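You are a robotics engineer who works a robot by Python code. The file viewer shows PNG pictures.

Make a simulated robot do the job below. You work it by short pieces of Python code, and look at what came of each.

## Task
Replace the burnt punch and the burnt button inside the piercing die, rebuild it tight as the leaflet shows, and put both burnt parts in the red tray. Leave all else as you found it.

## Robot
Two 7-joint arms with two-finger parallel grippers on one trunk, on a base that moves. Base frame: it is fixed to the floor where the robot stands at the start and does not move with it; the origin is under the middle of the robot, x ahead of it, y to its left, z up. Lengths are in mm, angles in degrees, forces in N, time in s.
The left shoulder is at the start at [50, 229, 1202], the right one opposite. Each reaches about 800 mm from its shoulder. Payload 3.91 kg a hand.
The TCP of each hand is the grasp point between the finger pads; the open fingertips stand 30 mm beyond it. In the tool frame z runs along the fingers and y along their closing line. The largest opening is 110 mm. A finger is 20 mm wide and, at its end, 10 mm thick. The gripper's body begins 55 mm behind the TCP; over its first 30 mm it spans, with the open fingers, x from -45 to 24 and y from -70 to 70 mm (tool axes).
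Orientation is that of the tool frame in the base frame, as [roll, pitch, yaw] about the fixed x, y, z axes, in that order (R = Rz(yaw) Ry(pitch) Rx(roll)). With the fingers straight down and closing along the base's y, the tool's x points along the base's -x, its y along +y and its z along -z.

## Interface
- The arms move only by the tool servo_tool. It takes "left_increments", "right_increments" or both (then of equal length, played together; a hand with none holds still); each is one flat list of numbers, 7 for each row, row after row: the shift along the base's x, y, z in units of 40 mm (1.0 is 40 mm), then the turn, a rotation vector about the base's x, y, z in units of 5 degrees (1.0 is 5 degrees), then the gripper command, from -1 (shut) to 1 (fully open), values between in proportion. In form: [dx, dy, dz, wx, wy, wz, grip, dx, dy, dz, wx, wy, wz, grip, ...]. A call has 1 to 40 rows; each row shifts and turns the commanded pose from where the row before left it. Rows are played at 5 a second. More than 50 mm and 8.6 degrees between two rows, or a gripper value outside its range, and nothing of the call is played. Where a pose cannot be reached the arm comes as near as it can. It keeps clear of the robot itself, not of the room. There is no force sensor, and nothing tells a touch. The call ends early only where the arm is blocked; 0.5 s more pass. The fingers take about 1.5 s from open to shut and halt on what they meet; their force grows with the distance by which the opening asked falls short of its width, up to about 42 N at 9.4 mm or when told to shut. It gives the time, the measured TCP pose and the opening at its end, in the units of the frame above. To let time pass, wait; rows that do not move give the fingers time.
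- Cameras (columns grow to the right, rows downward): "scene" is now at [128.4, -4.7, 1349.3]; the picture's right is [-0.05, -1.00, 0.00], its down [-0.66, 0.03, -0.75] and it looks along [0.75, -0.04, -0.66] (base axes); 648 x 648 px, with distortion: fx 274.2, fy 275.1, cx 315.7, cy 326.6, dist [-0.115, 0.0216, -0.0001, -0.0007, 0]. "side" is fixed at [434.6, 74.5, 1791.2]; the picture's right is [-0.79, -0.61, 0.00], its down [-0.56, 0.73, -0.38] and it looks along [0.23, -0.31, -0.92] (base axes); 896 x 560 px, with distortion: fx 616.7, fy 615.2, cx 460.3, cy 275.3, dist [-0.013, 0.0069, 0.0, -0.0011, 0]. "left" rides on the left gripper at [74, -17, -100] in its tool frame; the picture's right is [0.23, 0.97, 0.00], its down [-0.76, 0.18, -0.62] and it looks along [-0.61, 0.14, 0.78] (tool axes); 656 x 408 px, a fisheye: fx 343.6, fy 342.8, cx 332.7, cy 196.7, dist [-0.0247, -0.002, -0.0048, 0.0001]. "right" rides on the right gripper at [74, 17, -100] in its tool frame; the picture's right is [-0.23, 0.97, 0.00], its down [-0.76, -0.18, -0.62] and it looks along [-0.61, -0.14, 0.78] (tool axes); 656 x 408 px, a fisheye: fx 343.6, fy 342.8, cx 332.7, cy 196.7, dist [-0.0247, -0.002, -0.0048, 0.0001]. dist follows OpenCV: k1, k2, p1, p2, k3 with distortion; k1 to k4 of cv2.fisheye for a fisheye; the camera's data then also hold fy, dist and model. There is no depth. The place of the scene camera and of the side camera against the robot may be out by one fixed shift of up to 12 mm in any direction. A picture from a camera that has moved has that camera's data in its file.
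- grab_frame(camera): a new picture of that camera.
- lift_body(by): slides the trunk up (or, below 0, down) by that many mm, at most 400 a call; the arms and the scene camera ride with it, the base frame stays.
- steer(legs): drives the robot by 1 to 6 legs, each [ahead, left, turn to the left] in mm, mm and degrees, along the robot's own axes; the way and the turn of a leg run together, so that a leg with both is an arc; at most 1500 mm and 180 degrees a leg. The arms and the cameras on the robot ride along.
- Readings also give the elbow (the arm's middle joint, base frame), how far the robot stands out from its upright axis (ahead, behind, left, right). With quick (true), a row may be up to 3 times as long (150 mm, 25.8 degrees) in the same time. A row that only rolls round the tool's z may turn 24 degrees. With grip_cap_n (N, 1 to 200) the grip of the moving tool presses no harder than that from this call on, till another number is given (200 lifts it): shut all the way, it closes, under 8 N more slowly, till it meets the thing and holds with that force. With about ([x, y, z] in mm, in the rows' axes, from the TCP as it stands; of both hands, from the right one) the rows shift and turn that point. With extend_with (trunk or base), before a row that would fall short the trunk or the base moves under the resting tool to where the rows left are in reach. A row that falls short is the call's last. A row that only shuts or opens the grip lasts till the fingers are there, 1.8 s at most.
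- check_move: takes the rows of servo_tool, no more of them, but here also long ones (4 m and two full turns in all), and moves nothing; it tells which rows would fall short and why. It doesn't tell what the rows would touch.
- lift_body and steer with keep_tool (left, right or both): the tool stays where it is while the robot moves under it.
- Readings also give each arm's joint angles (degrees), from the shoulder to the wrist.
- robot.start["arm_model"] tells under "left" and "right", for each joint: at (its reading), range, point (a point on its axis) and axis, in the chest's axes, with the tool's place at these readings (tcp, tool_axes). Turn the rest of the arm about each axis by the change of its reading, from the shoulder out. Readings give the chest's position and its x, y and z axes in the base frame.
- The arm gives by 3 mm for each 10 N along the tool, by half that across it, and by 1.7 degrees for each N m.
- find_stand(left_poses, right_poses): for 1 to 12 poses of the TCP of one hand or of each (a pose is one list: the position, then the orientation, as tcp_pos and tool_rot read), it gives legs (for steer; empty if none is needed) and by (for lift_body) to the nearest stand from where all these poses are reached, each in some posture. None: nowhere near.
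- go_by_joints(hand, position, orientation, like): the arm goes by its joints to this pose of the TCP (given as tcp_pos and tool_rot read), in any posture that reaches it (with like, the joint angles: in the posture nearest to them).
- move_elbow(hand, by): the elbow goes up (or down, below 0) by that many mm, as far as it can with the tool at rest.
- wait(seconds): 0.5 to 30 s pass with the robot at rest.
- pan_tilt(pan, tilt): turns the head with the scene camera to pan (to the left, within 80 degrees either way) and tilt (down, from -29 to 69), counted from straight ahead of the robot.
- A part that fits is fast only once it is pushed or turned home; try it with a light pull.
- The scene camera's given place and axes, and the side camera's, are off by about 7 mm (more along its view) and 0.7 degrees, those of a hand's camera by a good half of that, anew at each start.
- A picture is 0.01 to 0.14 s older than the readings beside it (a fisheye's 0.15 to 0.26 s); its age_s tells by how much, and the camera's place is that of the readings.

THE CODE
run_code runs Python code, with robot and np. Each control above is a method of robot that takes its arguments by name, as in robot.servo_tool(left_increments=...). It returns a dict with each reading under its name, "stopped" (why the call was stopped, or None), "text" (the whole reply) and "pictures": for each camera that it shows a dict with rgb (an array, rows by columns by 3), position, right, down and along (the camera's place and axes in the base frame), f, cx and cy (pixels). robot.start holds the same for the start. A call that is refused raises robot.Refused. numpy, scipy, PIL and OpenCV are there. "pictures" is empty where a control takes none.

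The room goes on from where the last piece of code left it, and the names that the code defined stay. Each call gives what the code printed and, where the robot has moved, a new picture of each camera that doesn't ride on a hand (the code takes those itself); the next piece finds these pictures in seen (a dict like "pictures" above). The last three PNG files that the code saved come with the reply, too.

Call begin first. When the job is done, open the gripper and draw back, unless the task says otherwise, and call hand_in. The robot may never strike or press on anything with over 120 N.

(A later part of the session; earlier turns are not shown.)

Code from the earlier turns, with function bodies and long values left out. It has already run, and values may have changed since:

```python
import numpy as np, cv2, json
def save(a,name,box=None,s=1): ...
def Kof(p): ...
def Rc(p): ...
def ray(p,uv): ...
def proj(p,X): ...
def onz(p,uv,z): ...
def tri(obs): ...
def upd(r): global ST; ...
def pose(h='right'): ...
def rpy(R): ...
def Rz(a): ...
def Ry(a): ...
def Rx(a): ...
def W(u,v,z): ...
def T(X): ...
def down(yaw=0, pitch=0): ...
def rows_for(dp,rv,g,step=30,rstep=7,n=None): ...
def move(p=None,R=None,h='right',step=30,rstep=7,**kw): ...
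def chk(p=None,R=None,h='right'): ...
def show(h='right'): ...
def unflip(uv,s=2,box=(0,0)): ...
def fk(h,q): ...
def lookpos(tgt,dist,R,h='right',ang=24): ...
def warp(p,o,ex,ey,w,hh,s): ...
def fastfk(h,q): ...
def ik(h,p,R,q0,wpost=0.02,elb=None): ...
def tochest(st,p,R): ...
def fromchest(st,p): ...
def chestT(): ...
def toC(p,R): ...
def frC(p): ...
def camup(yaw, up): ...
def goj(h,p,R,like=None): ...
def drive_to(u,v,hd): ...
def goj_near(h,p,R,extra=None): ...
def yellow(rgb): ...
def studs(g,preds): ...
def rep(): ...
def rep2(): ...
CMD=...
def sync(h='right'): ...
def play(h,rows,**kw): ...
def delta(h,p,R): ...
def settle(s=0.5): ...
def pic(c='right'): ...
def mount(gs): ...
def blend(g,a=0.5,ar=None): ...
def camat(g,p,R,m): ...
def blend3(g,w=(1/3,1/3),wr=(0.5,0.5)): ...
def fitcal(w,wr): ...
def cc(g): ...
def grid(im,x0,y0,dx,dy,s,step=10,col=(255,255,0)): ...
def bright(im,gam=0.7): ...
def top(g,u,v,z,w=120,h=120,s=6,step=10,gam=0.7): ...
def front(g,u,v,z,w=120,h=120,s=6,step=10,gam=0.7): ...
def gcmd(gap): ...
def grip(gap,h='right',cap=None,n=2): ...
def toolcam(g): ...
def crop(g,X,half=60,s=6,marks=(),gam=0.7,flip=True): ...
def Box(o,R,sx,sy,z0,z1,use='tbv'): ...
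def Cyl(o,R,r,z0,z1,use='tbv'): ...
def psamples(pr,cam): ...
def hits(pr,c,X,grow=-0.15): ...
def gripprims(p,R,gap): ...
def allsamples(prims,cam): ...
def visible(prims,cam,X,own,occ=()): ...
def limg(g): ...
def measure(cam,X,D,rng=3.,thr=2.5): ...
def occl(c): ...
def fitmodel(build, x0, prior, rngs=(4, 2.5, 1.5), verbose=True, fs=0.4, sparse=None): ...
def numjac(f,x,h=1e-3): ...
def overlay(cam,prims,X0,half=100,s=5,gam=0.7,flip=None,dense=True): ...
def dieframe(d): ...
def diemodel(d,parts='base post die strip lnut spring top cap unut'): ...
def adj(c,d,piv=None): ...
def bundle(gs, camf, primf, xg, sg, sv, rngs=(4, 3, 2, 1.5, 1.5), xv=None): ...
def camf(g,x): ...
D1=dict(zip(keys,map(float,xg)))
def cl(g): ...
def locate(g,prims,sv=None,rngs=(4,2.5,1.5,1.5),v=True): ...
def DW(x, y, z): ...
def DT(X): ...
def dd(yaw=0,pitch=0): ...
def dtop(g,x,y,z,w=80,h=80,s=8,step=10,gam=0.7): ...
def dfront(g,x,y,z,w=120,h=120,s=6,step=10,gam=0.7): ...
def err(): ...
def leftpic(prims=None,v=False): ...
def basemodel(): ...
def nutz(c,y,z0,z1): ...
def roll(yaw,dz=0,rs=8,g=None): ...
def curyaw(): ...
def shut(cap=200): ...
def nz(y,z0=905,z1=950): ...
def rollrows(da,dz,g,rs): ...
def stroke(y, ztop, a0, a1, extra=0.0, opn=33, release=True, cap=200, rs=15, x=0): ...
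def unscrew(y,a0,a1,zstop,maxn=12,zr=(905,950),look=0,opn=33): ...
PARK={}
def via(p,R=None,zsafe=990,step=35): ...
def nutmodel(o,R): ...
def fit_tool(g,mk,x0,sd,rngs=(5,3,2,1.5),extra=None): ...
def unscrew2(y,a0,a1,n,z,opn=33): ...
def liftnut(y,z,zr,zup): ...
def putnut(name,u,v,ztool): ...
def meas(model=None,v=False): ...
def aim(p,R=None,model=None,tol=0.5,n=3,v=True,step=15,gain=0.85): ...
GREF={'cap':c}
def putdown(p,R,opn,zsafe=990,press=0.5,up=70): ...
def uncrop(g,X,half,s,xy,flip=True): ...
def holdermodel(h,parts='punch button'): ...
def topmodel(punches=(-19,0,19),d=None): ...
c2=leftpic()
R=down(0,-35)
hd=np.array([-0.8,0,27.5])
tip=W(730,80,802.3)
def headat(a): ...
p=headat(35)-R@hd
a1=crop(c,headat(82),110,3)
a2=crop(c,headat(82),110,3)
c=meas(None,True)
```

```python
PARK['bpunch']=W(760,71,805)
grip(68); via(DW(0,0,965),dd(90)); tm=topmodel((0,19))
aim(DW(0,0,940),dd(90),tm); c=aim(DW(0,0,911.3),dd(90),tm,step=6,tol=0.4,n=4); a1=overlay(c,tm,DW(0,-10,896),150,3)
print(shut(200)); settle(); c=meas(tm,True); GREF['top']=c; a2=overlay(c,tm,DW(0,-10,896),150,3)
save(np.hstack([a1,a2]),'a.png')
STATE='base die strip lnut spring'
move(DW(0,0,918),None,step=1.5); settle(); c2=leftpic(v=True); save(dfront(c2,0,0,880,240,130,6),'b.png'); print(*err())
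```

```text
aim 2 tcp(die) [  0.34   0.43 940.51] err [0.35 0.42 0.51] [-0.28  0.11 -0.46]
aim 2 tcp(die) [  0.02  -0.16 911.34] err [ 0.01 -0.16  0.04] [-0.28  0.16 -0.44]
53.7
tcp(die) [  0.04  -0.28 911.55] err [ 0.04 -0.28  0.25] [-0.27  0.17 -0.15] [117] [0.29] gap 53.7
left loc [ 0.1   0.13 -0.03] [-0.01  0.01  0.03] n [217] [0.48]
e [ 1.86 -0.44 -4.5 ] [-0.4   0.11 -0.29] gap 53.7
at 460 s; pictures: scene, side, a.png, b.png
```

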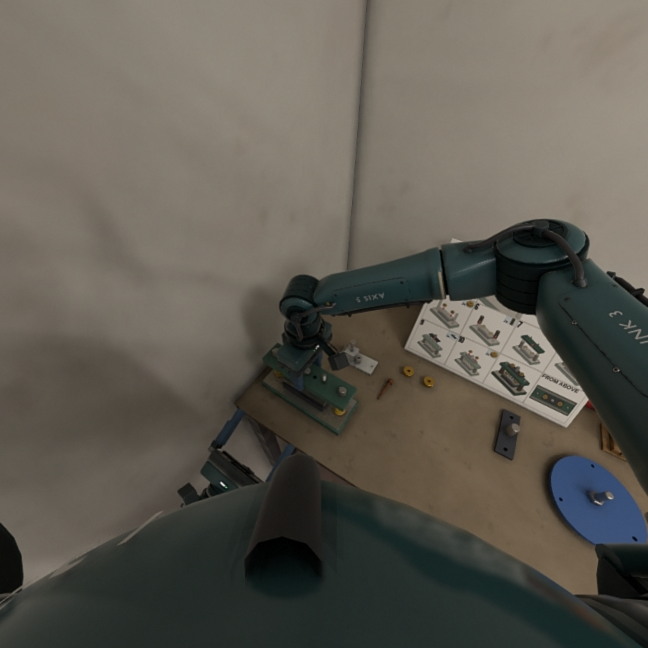

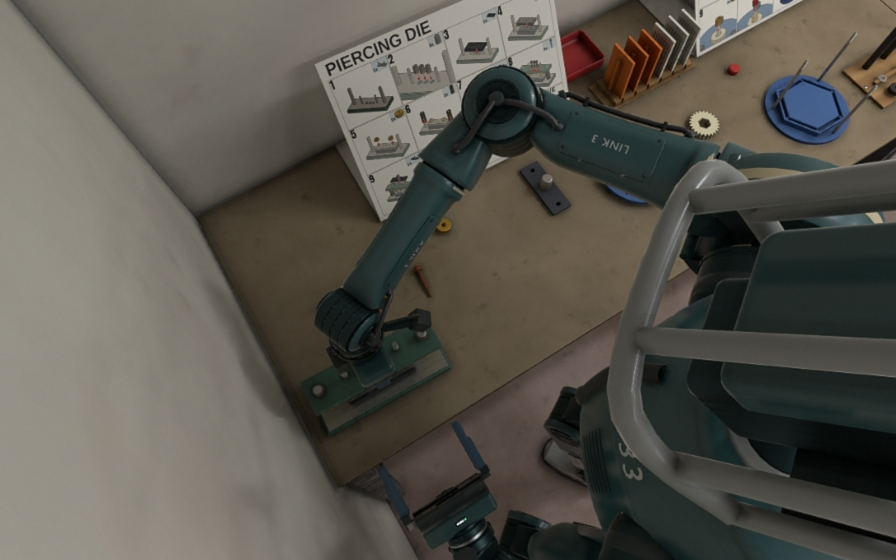

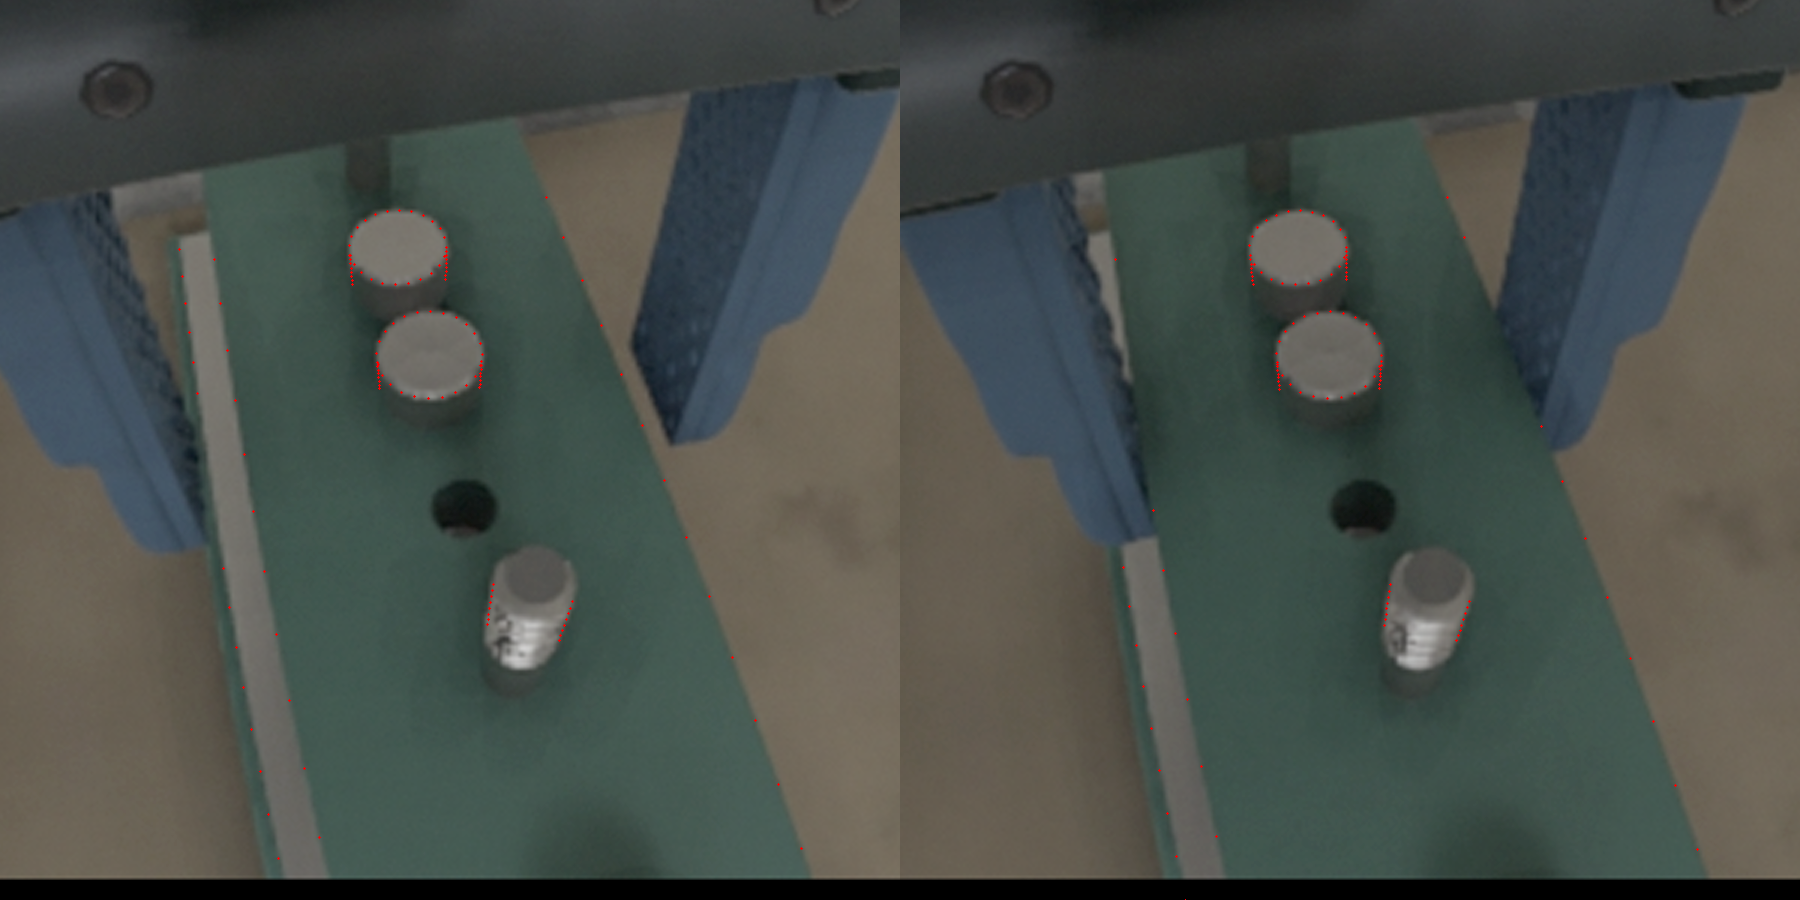

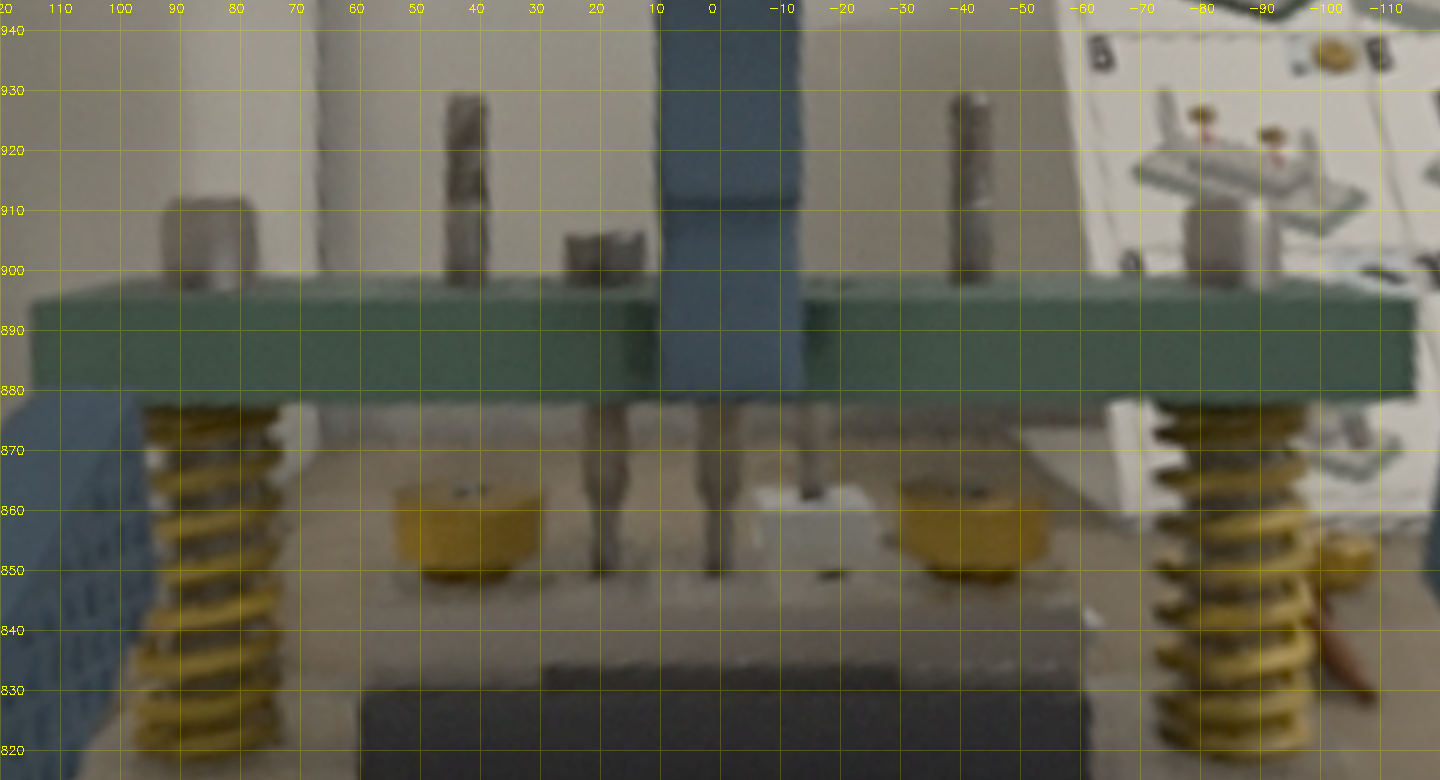

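```python
SAG=4.7; CMD['right'][0]=CMD['right'][0]-[0,0,SAG]
ims=[]
for z in (925,938,948):
    move(DW(0,0,z),None,step=3); settle(); print(z,*err())
    if abs(err()[1][2])>3: print('sticking?'); break
c2=leftpic(); save(dfront(c2,0,0,900,240,130,6),'b.png')
```

```text
925 e [-0.97 -0.35  3.3 ] [-0.29  0.21 -0.29] gap 53.7
sticking?
at 462 s; pictures: scene, side, b.png
```

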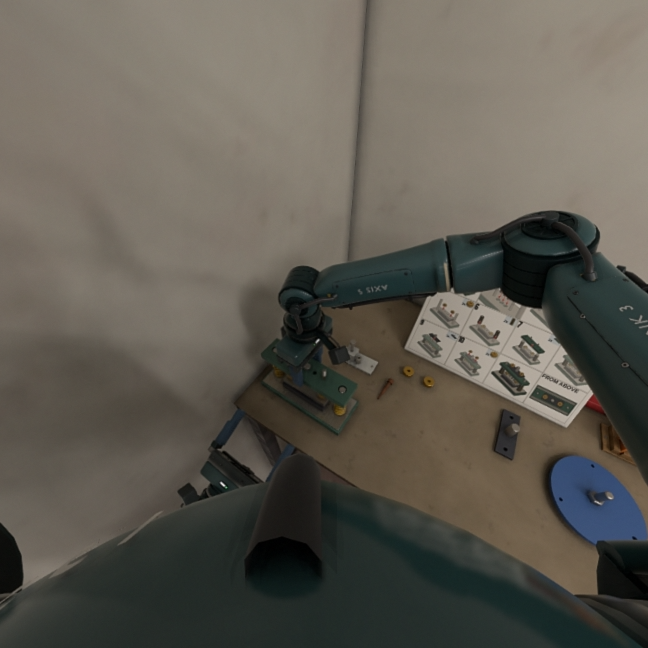

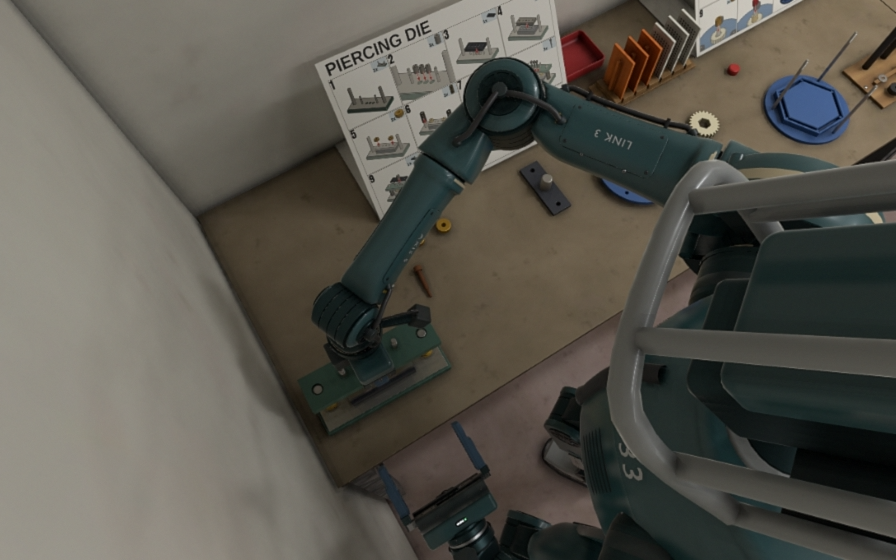

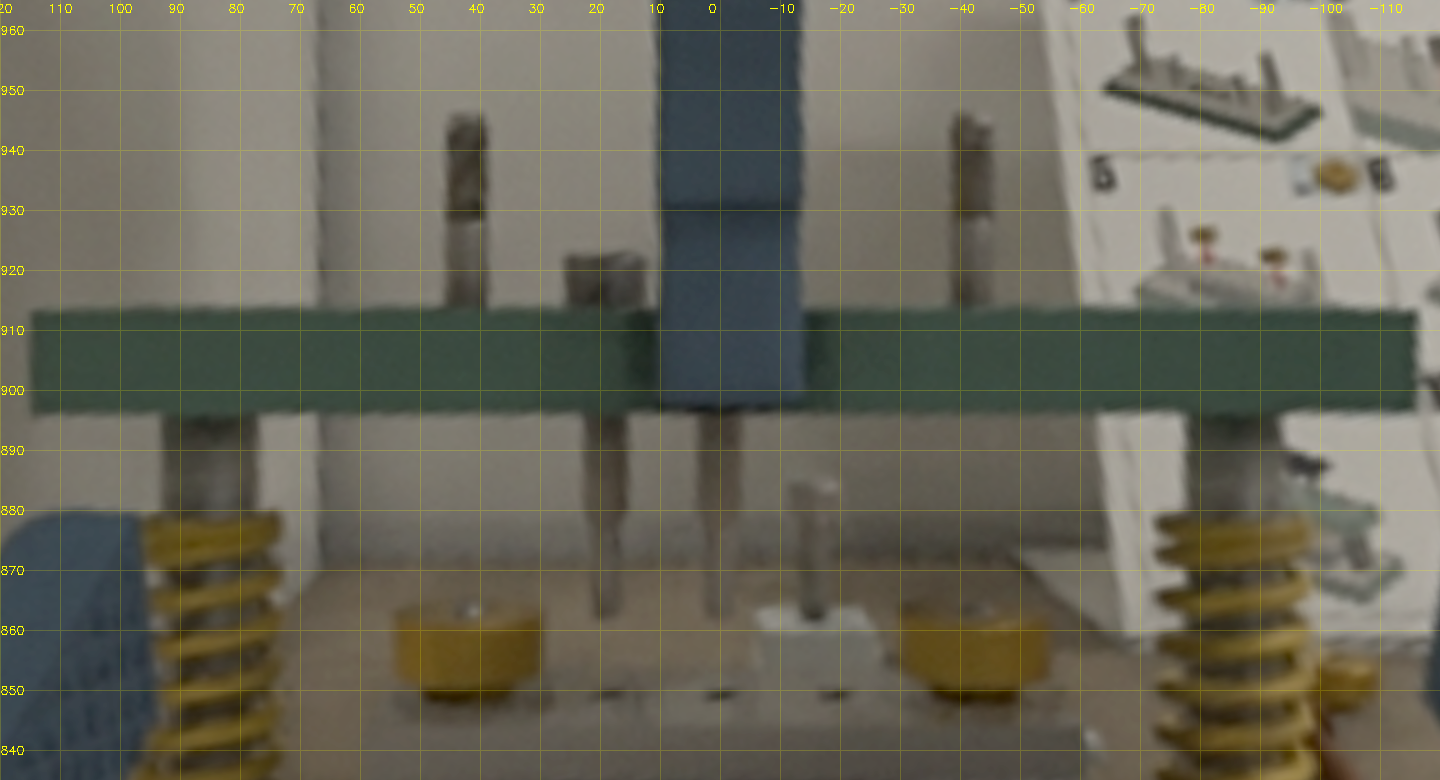

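```python
CMD['right'][0]=CMD['right'][0]+[0,0,3.8]
for z in (938,948):
    move(DW(0,0,z),None,step=3); settle(); print(z,*err())
c2=leftpic(); save(dfront(c2,0,0,900,240,130,6),'a.png')
move(DW(0,0,1000),None,step=10); settle(); c=meas(None,True); GREF['topg']=c
save(c['rgb'][::-1,::-1].copy(),'b.png',s=2)
```

```text
938 e [1.36 0.01 0.2 ] [-0.29  0.21 -0.29] gap 53.7
948 e [ 1.33 -0.75  1.3 ] [-0.49  0.21 -0.19] gap 53.7
tcp(die) [   0.53    0.42 1000.79] err [0.54 0.41 0.79] [-0.42  0.16 -0.19] gap 53.7
at 467 s; pictures: scene, side, a.png, b.png
```

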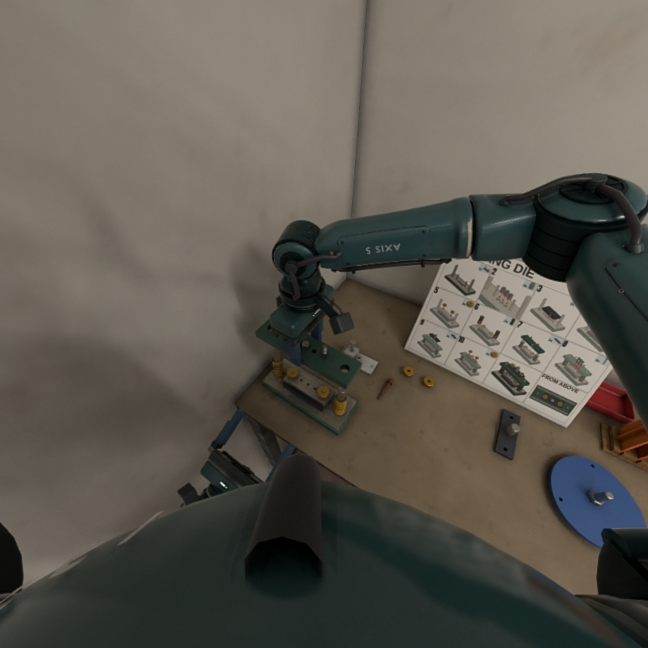

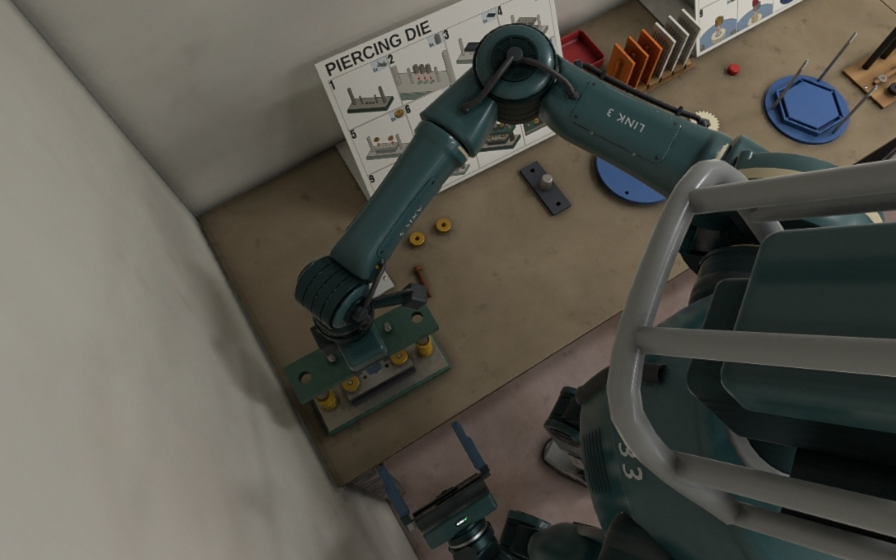

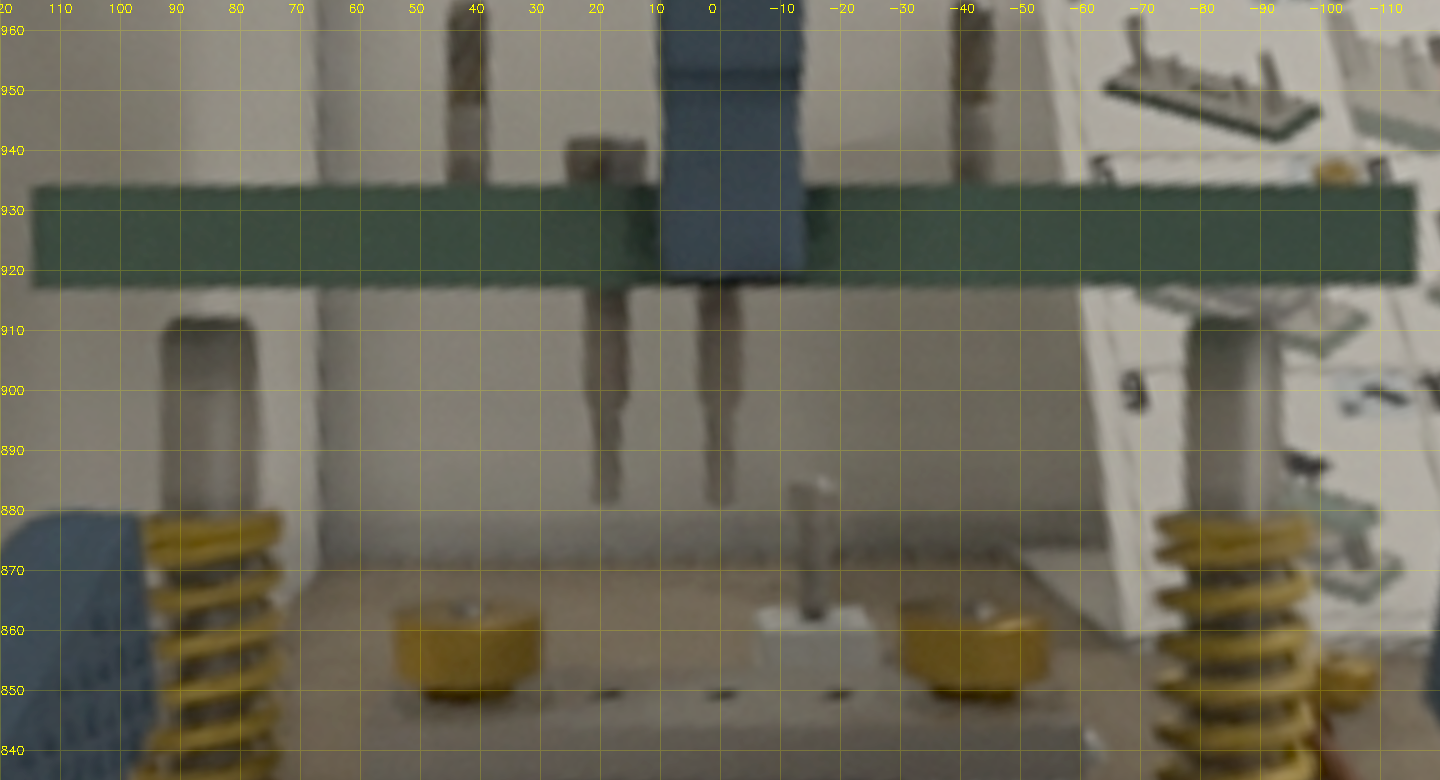

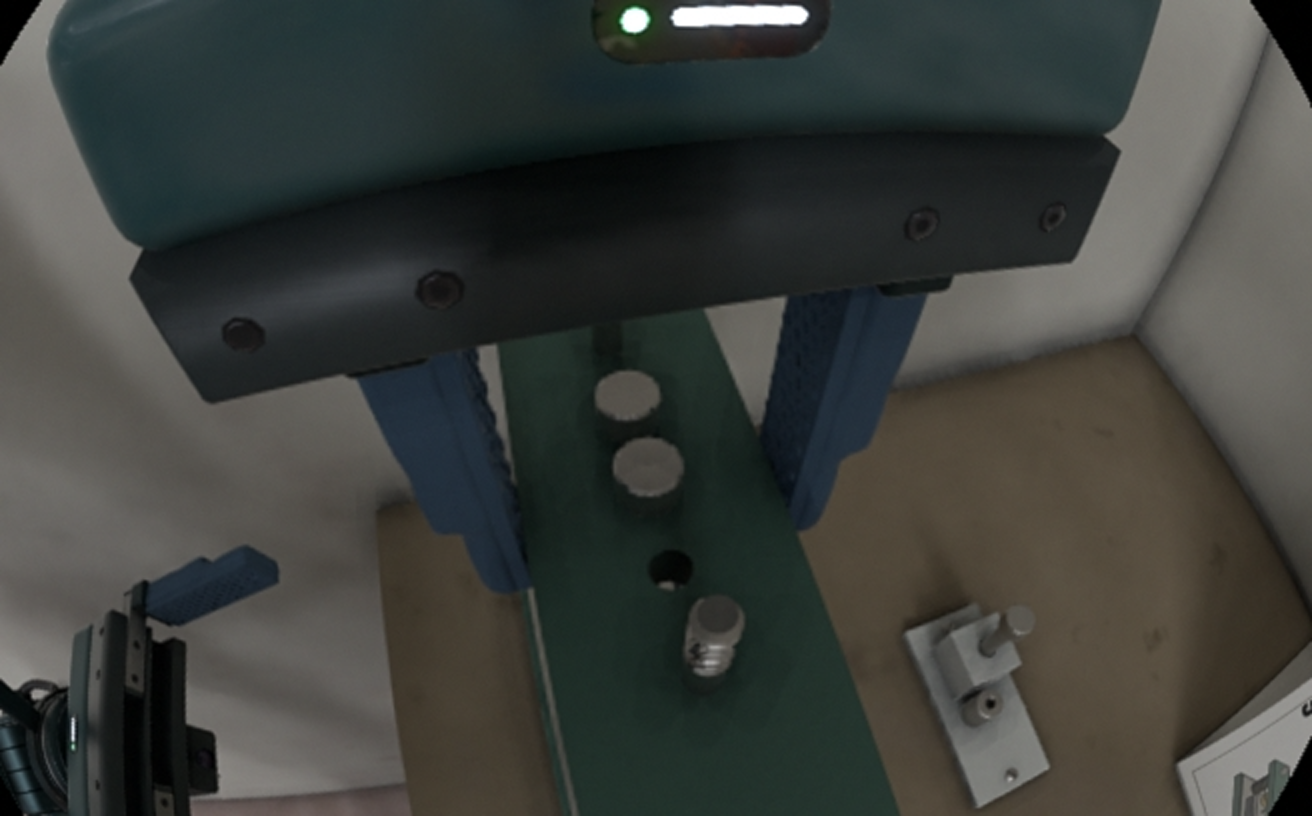

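```python
move(W(675,60,1000),None,step=25); 
PARK['top']=(W(675,-8,831.4),down(0))
move(W(675,-8,1000),down(0),step=20,rstep=5); move(W(675,-8,878),None,step=20); settle(); meas(None,True); show()
CMD['right'][0]=CMD['right'][0]+meas.e*0.7
move(W(675,-8,858),None,step=2.5); settle(); c=meas(None,True)
save(crop(toolcam(c),np.array([5,0,10.]),130,4),'a.png')
c2=leftpic(); save(front(c2,675,-8,850,160,130,6),'b.png')
```

```text
tcp(die) [  28.56 -224.66  878.95] err [-1.13  0.49  0.95] [0.   0.28 0.12] gap 53.7
right uvz [673.94  -7.28 879.9 ] rot [180.   -0.3 158.9] gap 53.7 q [86.0, 45.6, -123.0, 120.5, -112.4, 61.2, -65.3] elb [ 767.58 -252.3  1219.4 ] chest [261.4, -142.4, 1246.4] t 475.6
tcp(die) [  30.22 -225.48  858.72] err [ 0.5  -0.38  0.72] [ 0.08  0.3  -0.46] gap 53.7
at 479 s; pictures: scene, side, a.png, b.png
```

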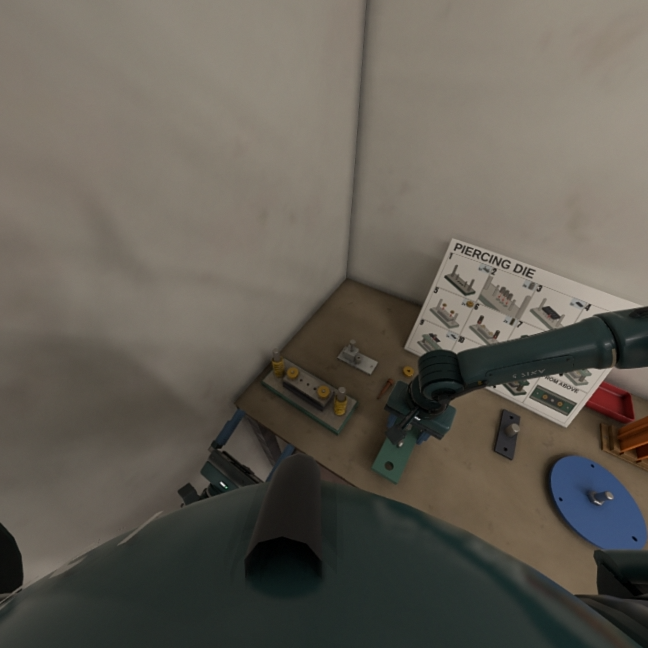

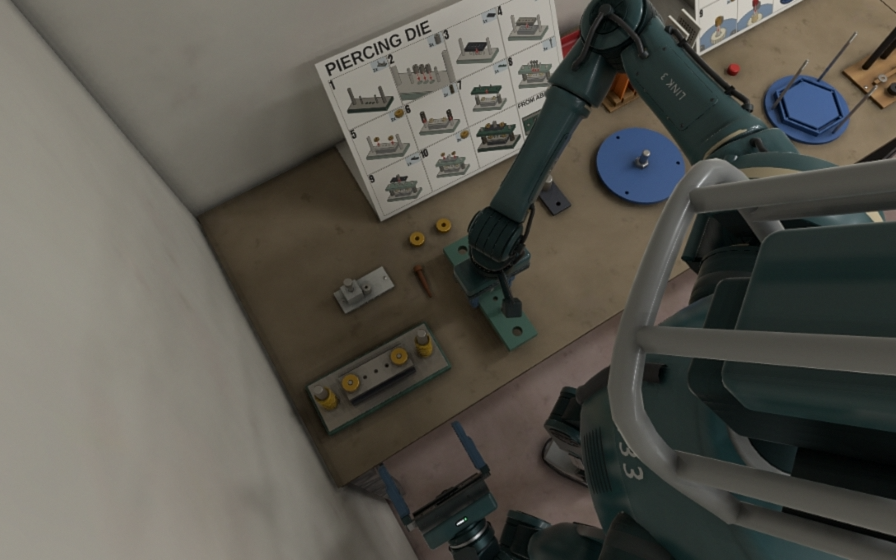

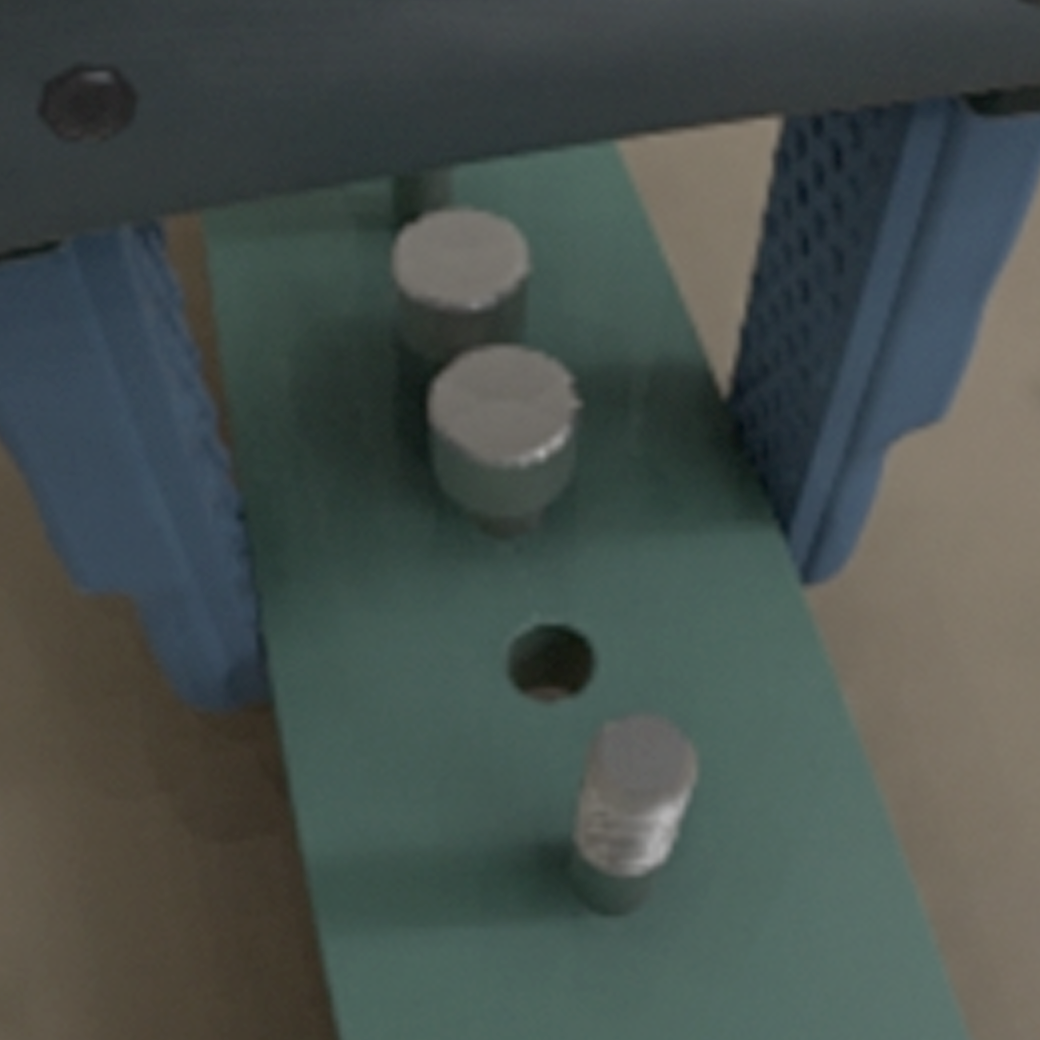

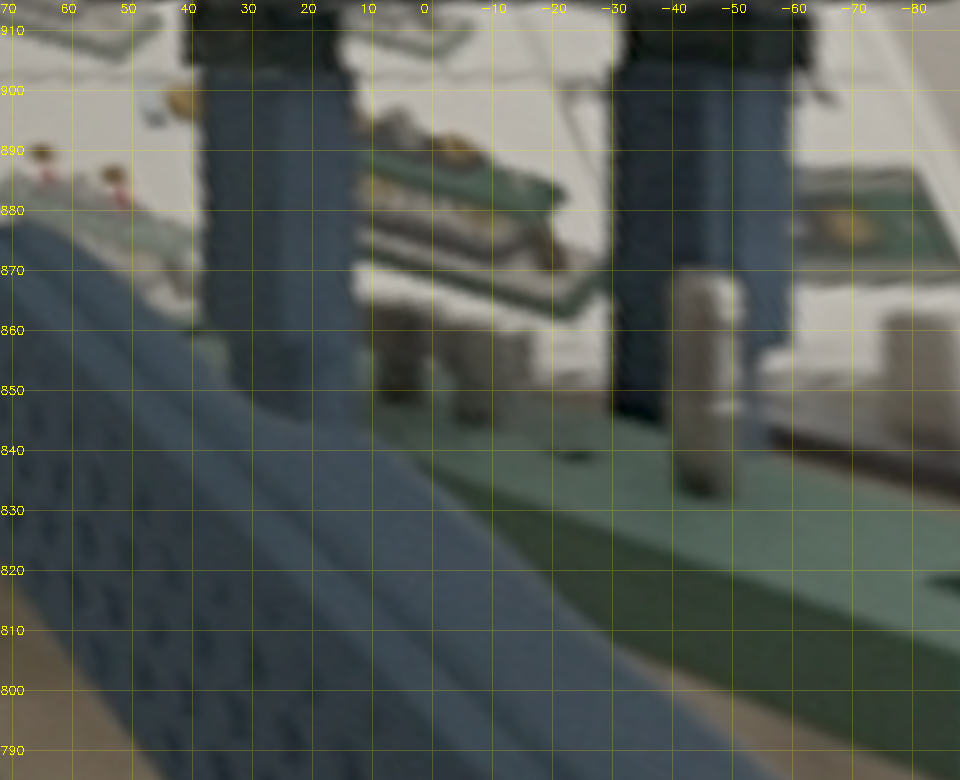

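```python
p=PARK['top'][0]
move(p+[0,0,5],None,step=3); settle(); meas(None,True); CMD['right'][0]=CMD['right'][0]+[0,0,0.5*meas.e[2]]
move(p-[0,0,1.0],None,step=1.5); settle(); g0=meas(None,True)
move(p-[0,0,2.5],None,step=1.5); settle(); g1=meas(None,True)
save(np.hstack([crop(toolcam(g),np.array([5,0,10.]),130,3) for g in (g0,g1)]),'a.png')
```

```text
tcp(die) [  30.29 -225.11  836.89] err [ 0.58 -0.01  0.49] [ 0.07  0.31 -0.45] gap 53.7
tcp(die) [  30.37 -225.99  831.72] err [ 0.64 -0.88  1.32] [ 0.08  0.27 -0.49] gap 53.7
tcp(die) [  30.28 -225.73  831.54] err [ 0.55 -0.63  2.64] [ 0.1   0.26 -0.48] gap 53.7
at 484 s; pictures: scene, side, a.png
```

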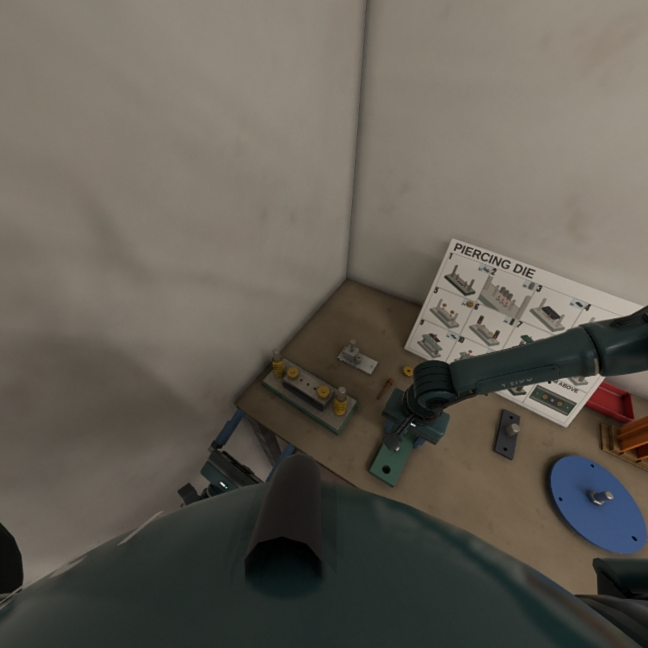

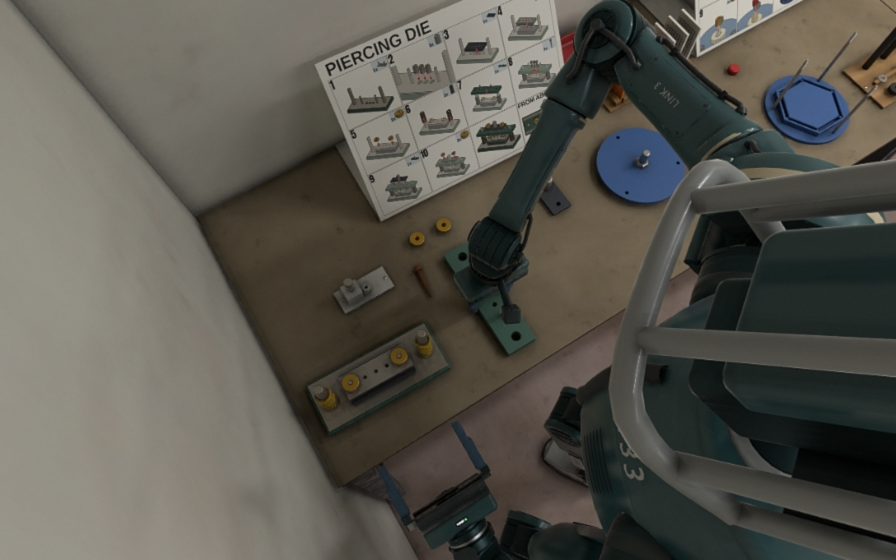

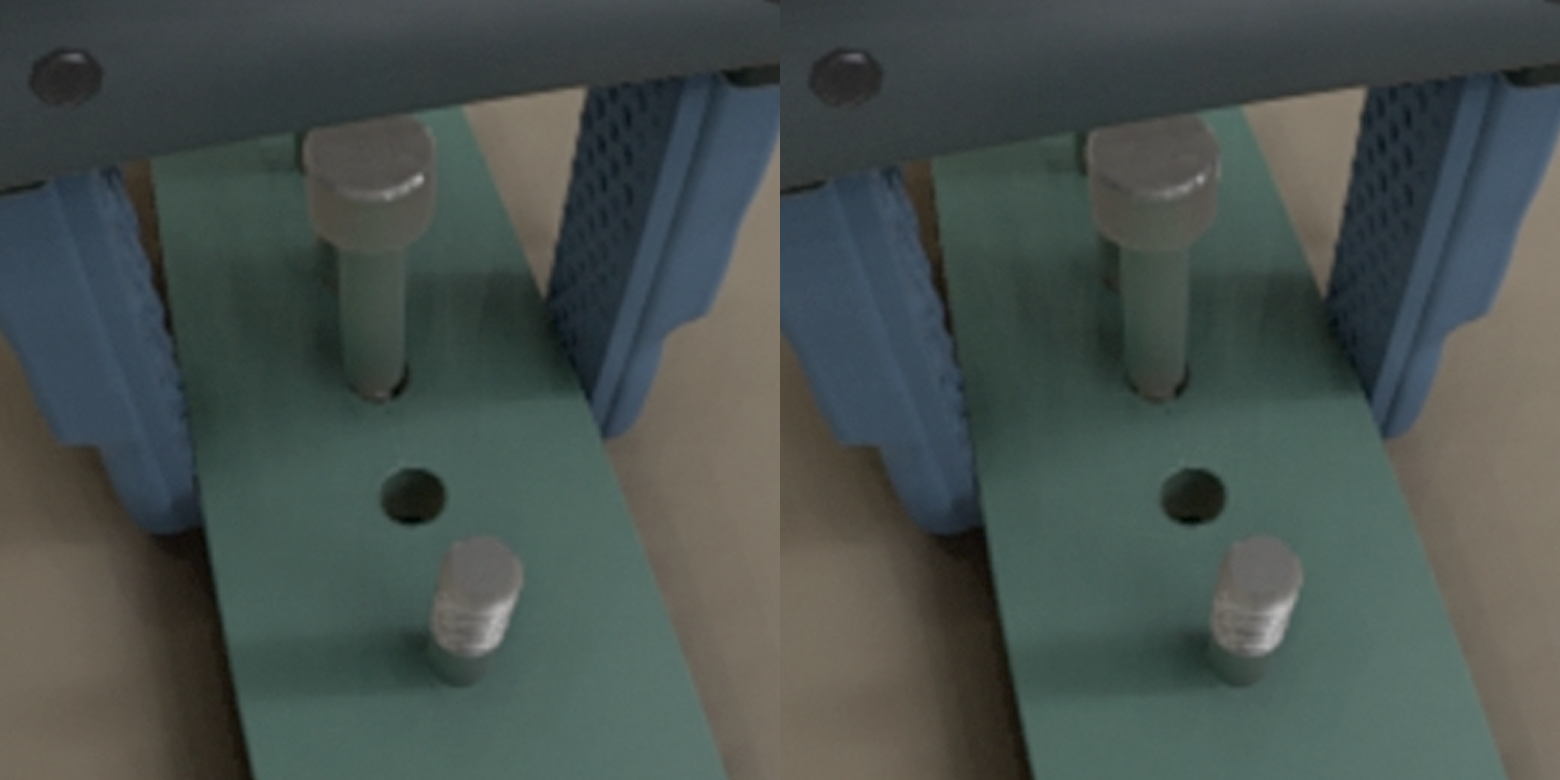

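```python
move(p-[0,0,0.3],None,step=1.5); grip(68); settle(); c=meas(None,True); GREF['toppark']=c
move(p+[0,0,100],None,step=15); settle(); c=meas(None,True); a1=crop(c,W(675,-8,825),150,3)
move(W(680,60,990),down(20)); 
r=upd(robot.move_elbow(hand='right',by=-60)); show(); print(*err())
save(a1,'a.png')
```

```text
tcp(die) [  30.39 -225.99  831.69] err [ 0.66 -0.89  0.59] [ 0.09  0.27 -0.49] gap 68.0
tcp(die) [  30.26 -226.17  932.68] err [ 0.52 -1.06  1.28] [ 0.08  0.29 -0.44] gap 68.0
right uvz [680.97  58.94 989.6 ] rot [180.   -0.2 178.7] gap 68.0 q [86.0, 41.3, -98.5, 118.4, -97.8, 81.7, -88.7] elb [ 769.95 -225.21 1224.2 ] chest [260.8, -139.6, 1246.7] t 490.2
e [ 0.97 -1.06 -0.4 ] [-0.07  0.19 -0.1 ] gap 68.0
at 490 s; pictures: scene, side, a.png
```

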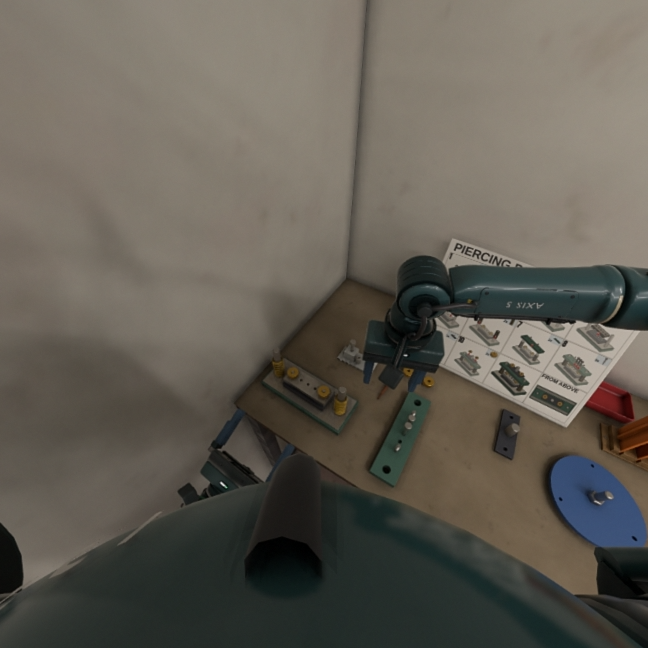

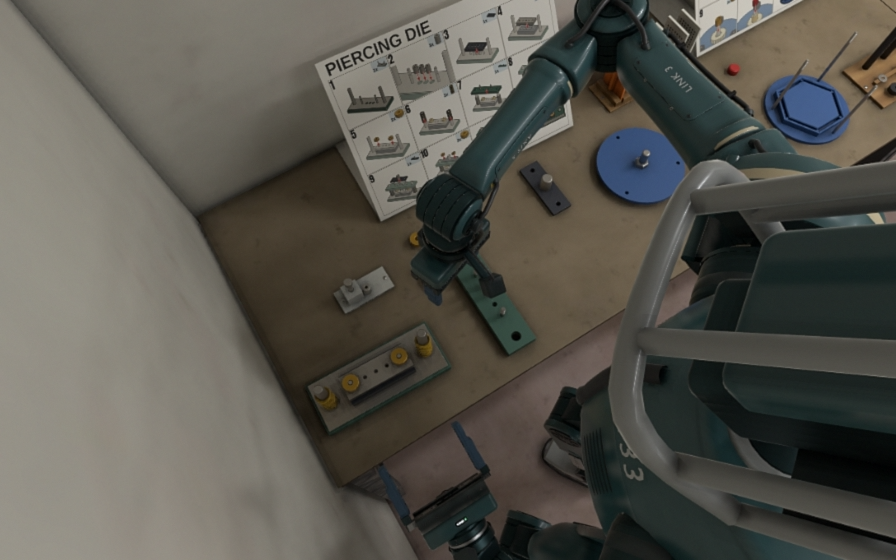

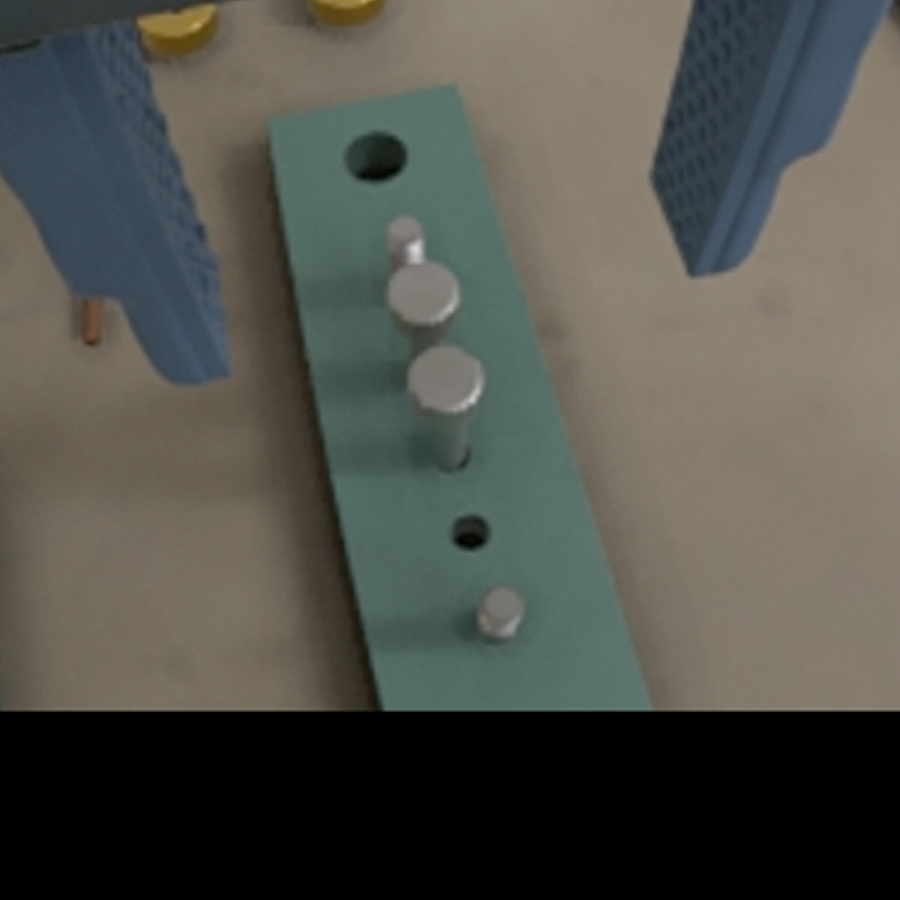

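```python
LP=dict(u=D1['u'],v=D1['v'],psi=D1['psi'],zb=820.,gw=82.05,gl=212.,bw=86.,bl=216.,zt=800.,dw=49.5,dl=111.5,zd=836.,sw=44.,sl=111.5,zst=849.1,sp=42.,nr=12.9,nz=863.4,pp=85.,pr=8.,hr=3.,hp=19.)
def lowmodel(d,parts='strip nutR nutL die spring'):
    o,R=dieframe(d); at=lambda y:o+R@[0,y,0]
    P=[Box(o,R,d['bw'],d['bl'],d['zt'],d['zb']-.5,'b'),Box(o,R,d['gw'],d['gl'],d['zb']-1,d['zb'],'t')]
    for s in(-1,1):
        P.append(Cyl(at(s*d['pp']),R,d['pr'],881,908,'v')); P.append(Cyl(at(s*d['pp']),R,d['pr']-.5,908,912,''))
        P.append(Cyl(at(s*d['pp']),R,13.2,d['zb'],880.5,''))
    for s,n in((-1,'nutR'),(1,'nutL')):
        if n in parts: P.append(Cyl(at(s*d['sp']),R,d['nr'],d['nz']-9.6,d['nz']))
        elif n+'x' not in parts: P.append(Cyl(at(s*d['sp']),R,4,d['zb'],865,''))
    if 'die' in parts: P.append(Box(o,R,d['dw'],d['dl'],d['zb'],d['zd'],'tbv'))
    if 'strip' in parts:
        P.append(Box(o,R,d['sw'],d['sl'],d['zd']+.2,d['zst'],'t'))
        for k in(-1,0,1): P.append(Cyl(at(k*d['hp']),R,d['hr'],d['zst'],d['zst']+.02,'t'))
    return P
LV=[]
for yaw,pitch,y,dist in [(90,0,-20,230),(95,15,-10,230),(45,0,-10,230),(0,0,0,230),(0,20,0,230),(-30,0,-10,230),(20,-15,0,240)]:
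    R=dd(yaw,pitch); p=lookpos(DW(0,y,850),dist,R)
    low=min((p+R@np.array([sx*10,sy*50,30.]))[2] for sx in(-1,1) for sy in(-1,1)); p=p+[0,0,max(0,925-low)]
    move(p,R); settle(); LV.append(meas())
gl=pic('left'); gl['occ']=gripprims(*CMD['right'],68)
save(np.hstack([overlay(LV[i],lowmodel(LP),DW(0,0,850),120,3) for i in (0,2)]),'a.png')
save(overlay(LV[4],lowmodel(LP),DW(0,0,850),130,4),'b.png')
save(dtop(LV[3],0,0,849,160,90,8),'c.png')
```

```text
at 505 s; pictures: scene, side, a.png, b.png, c.png
```

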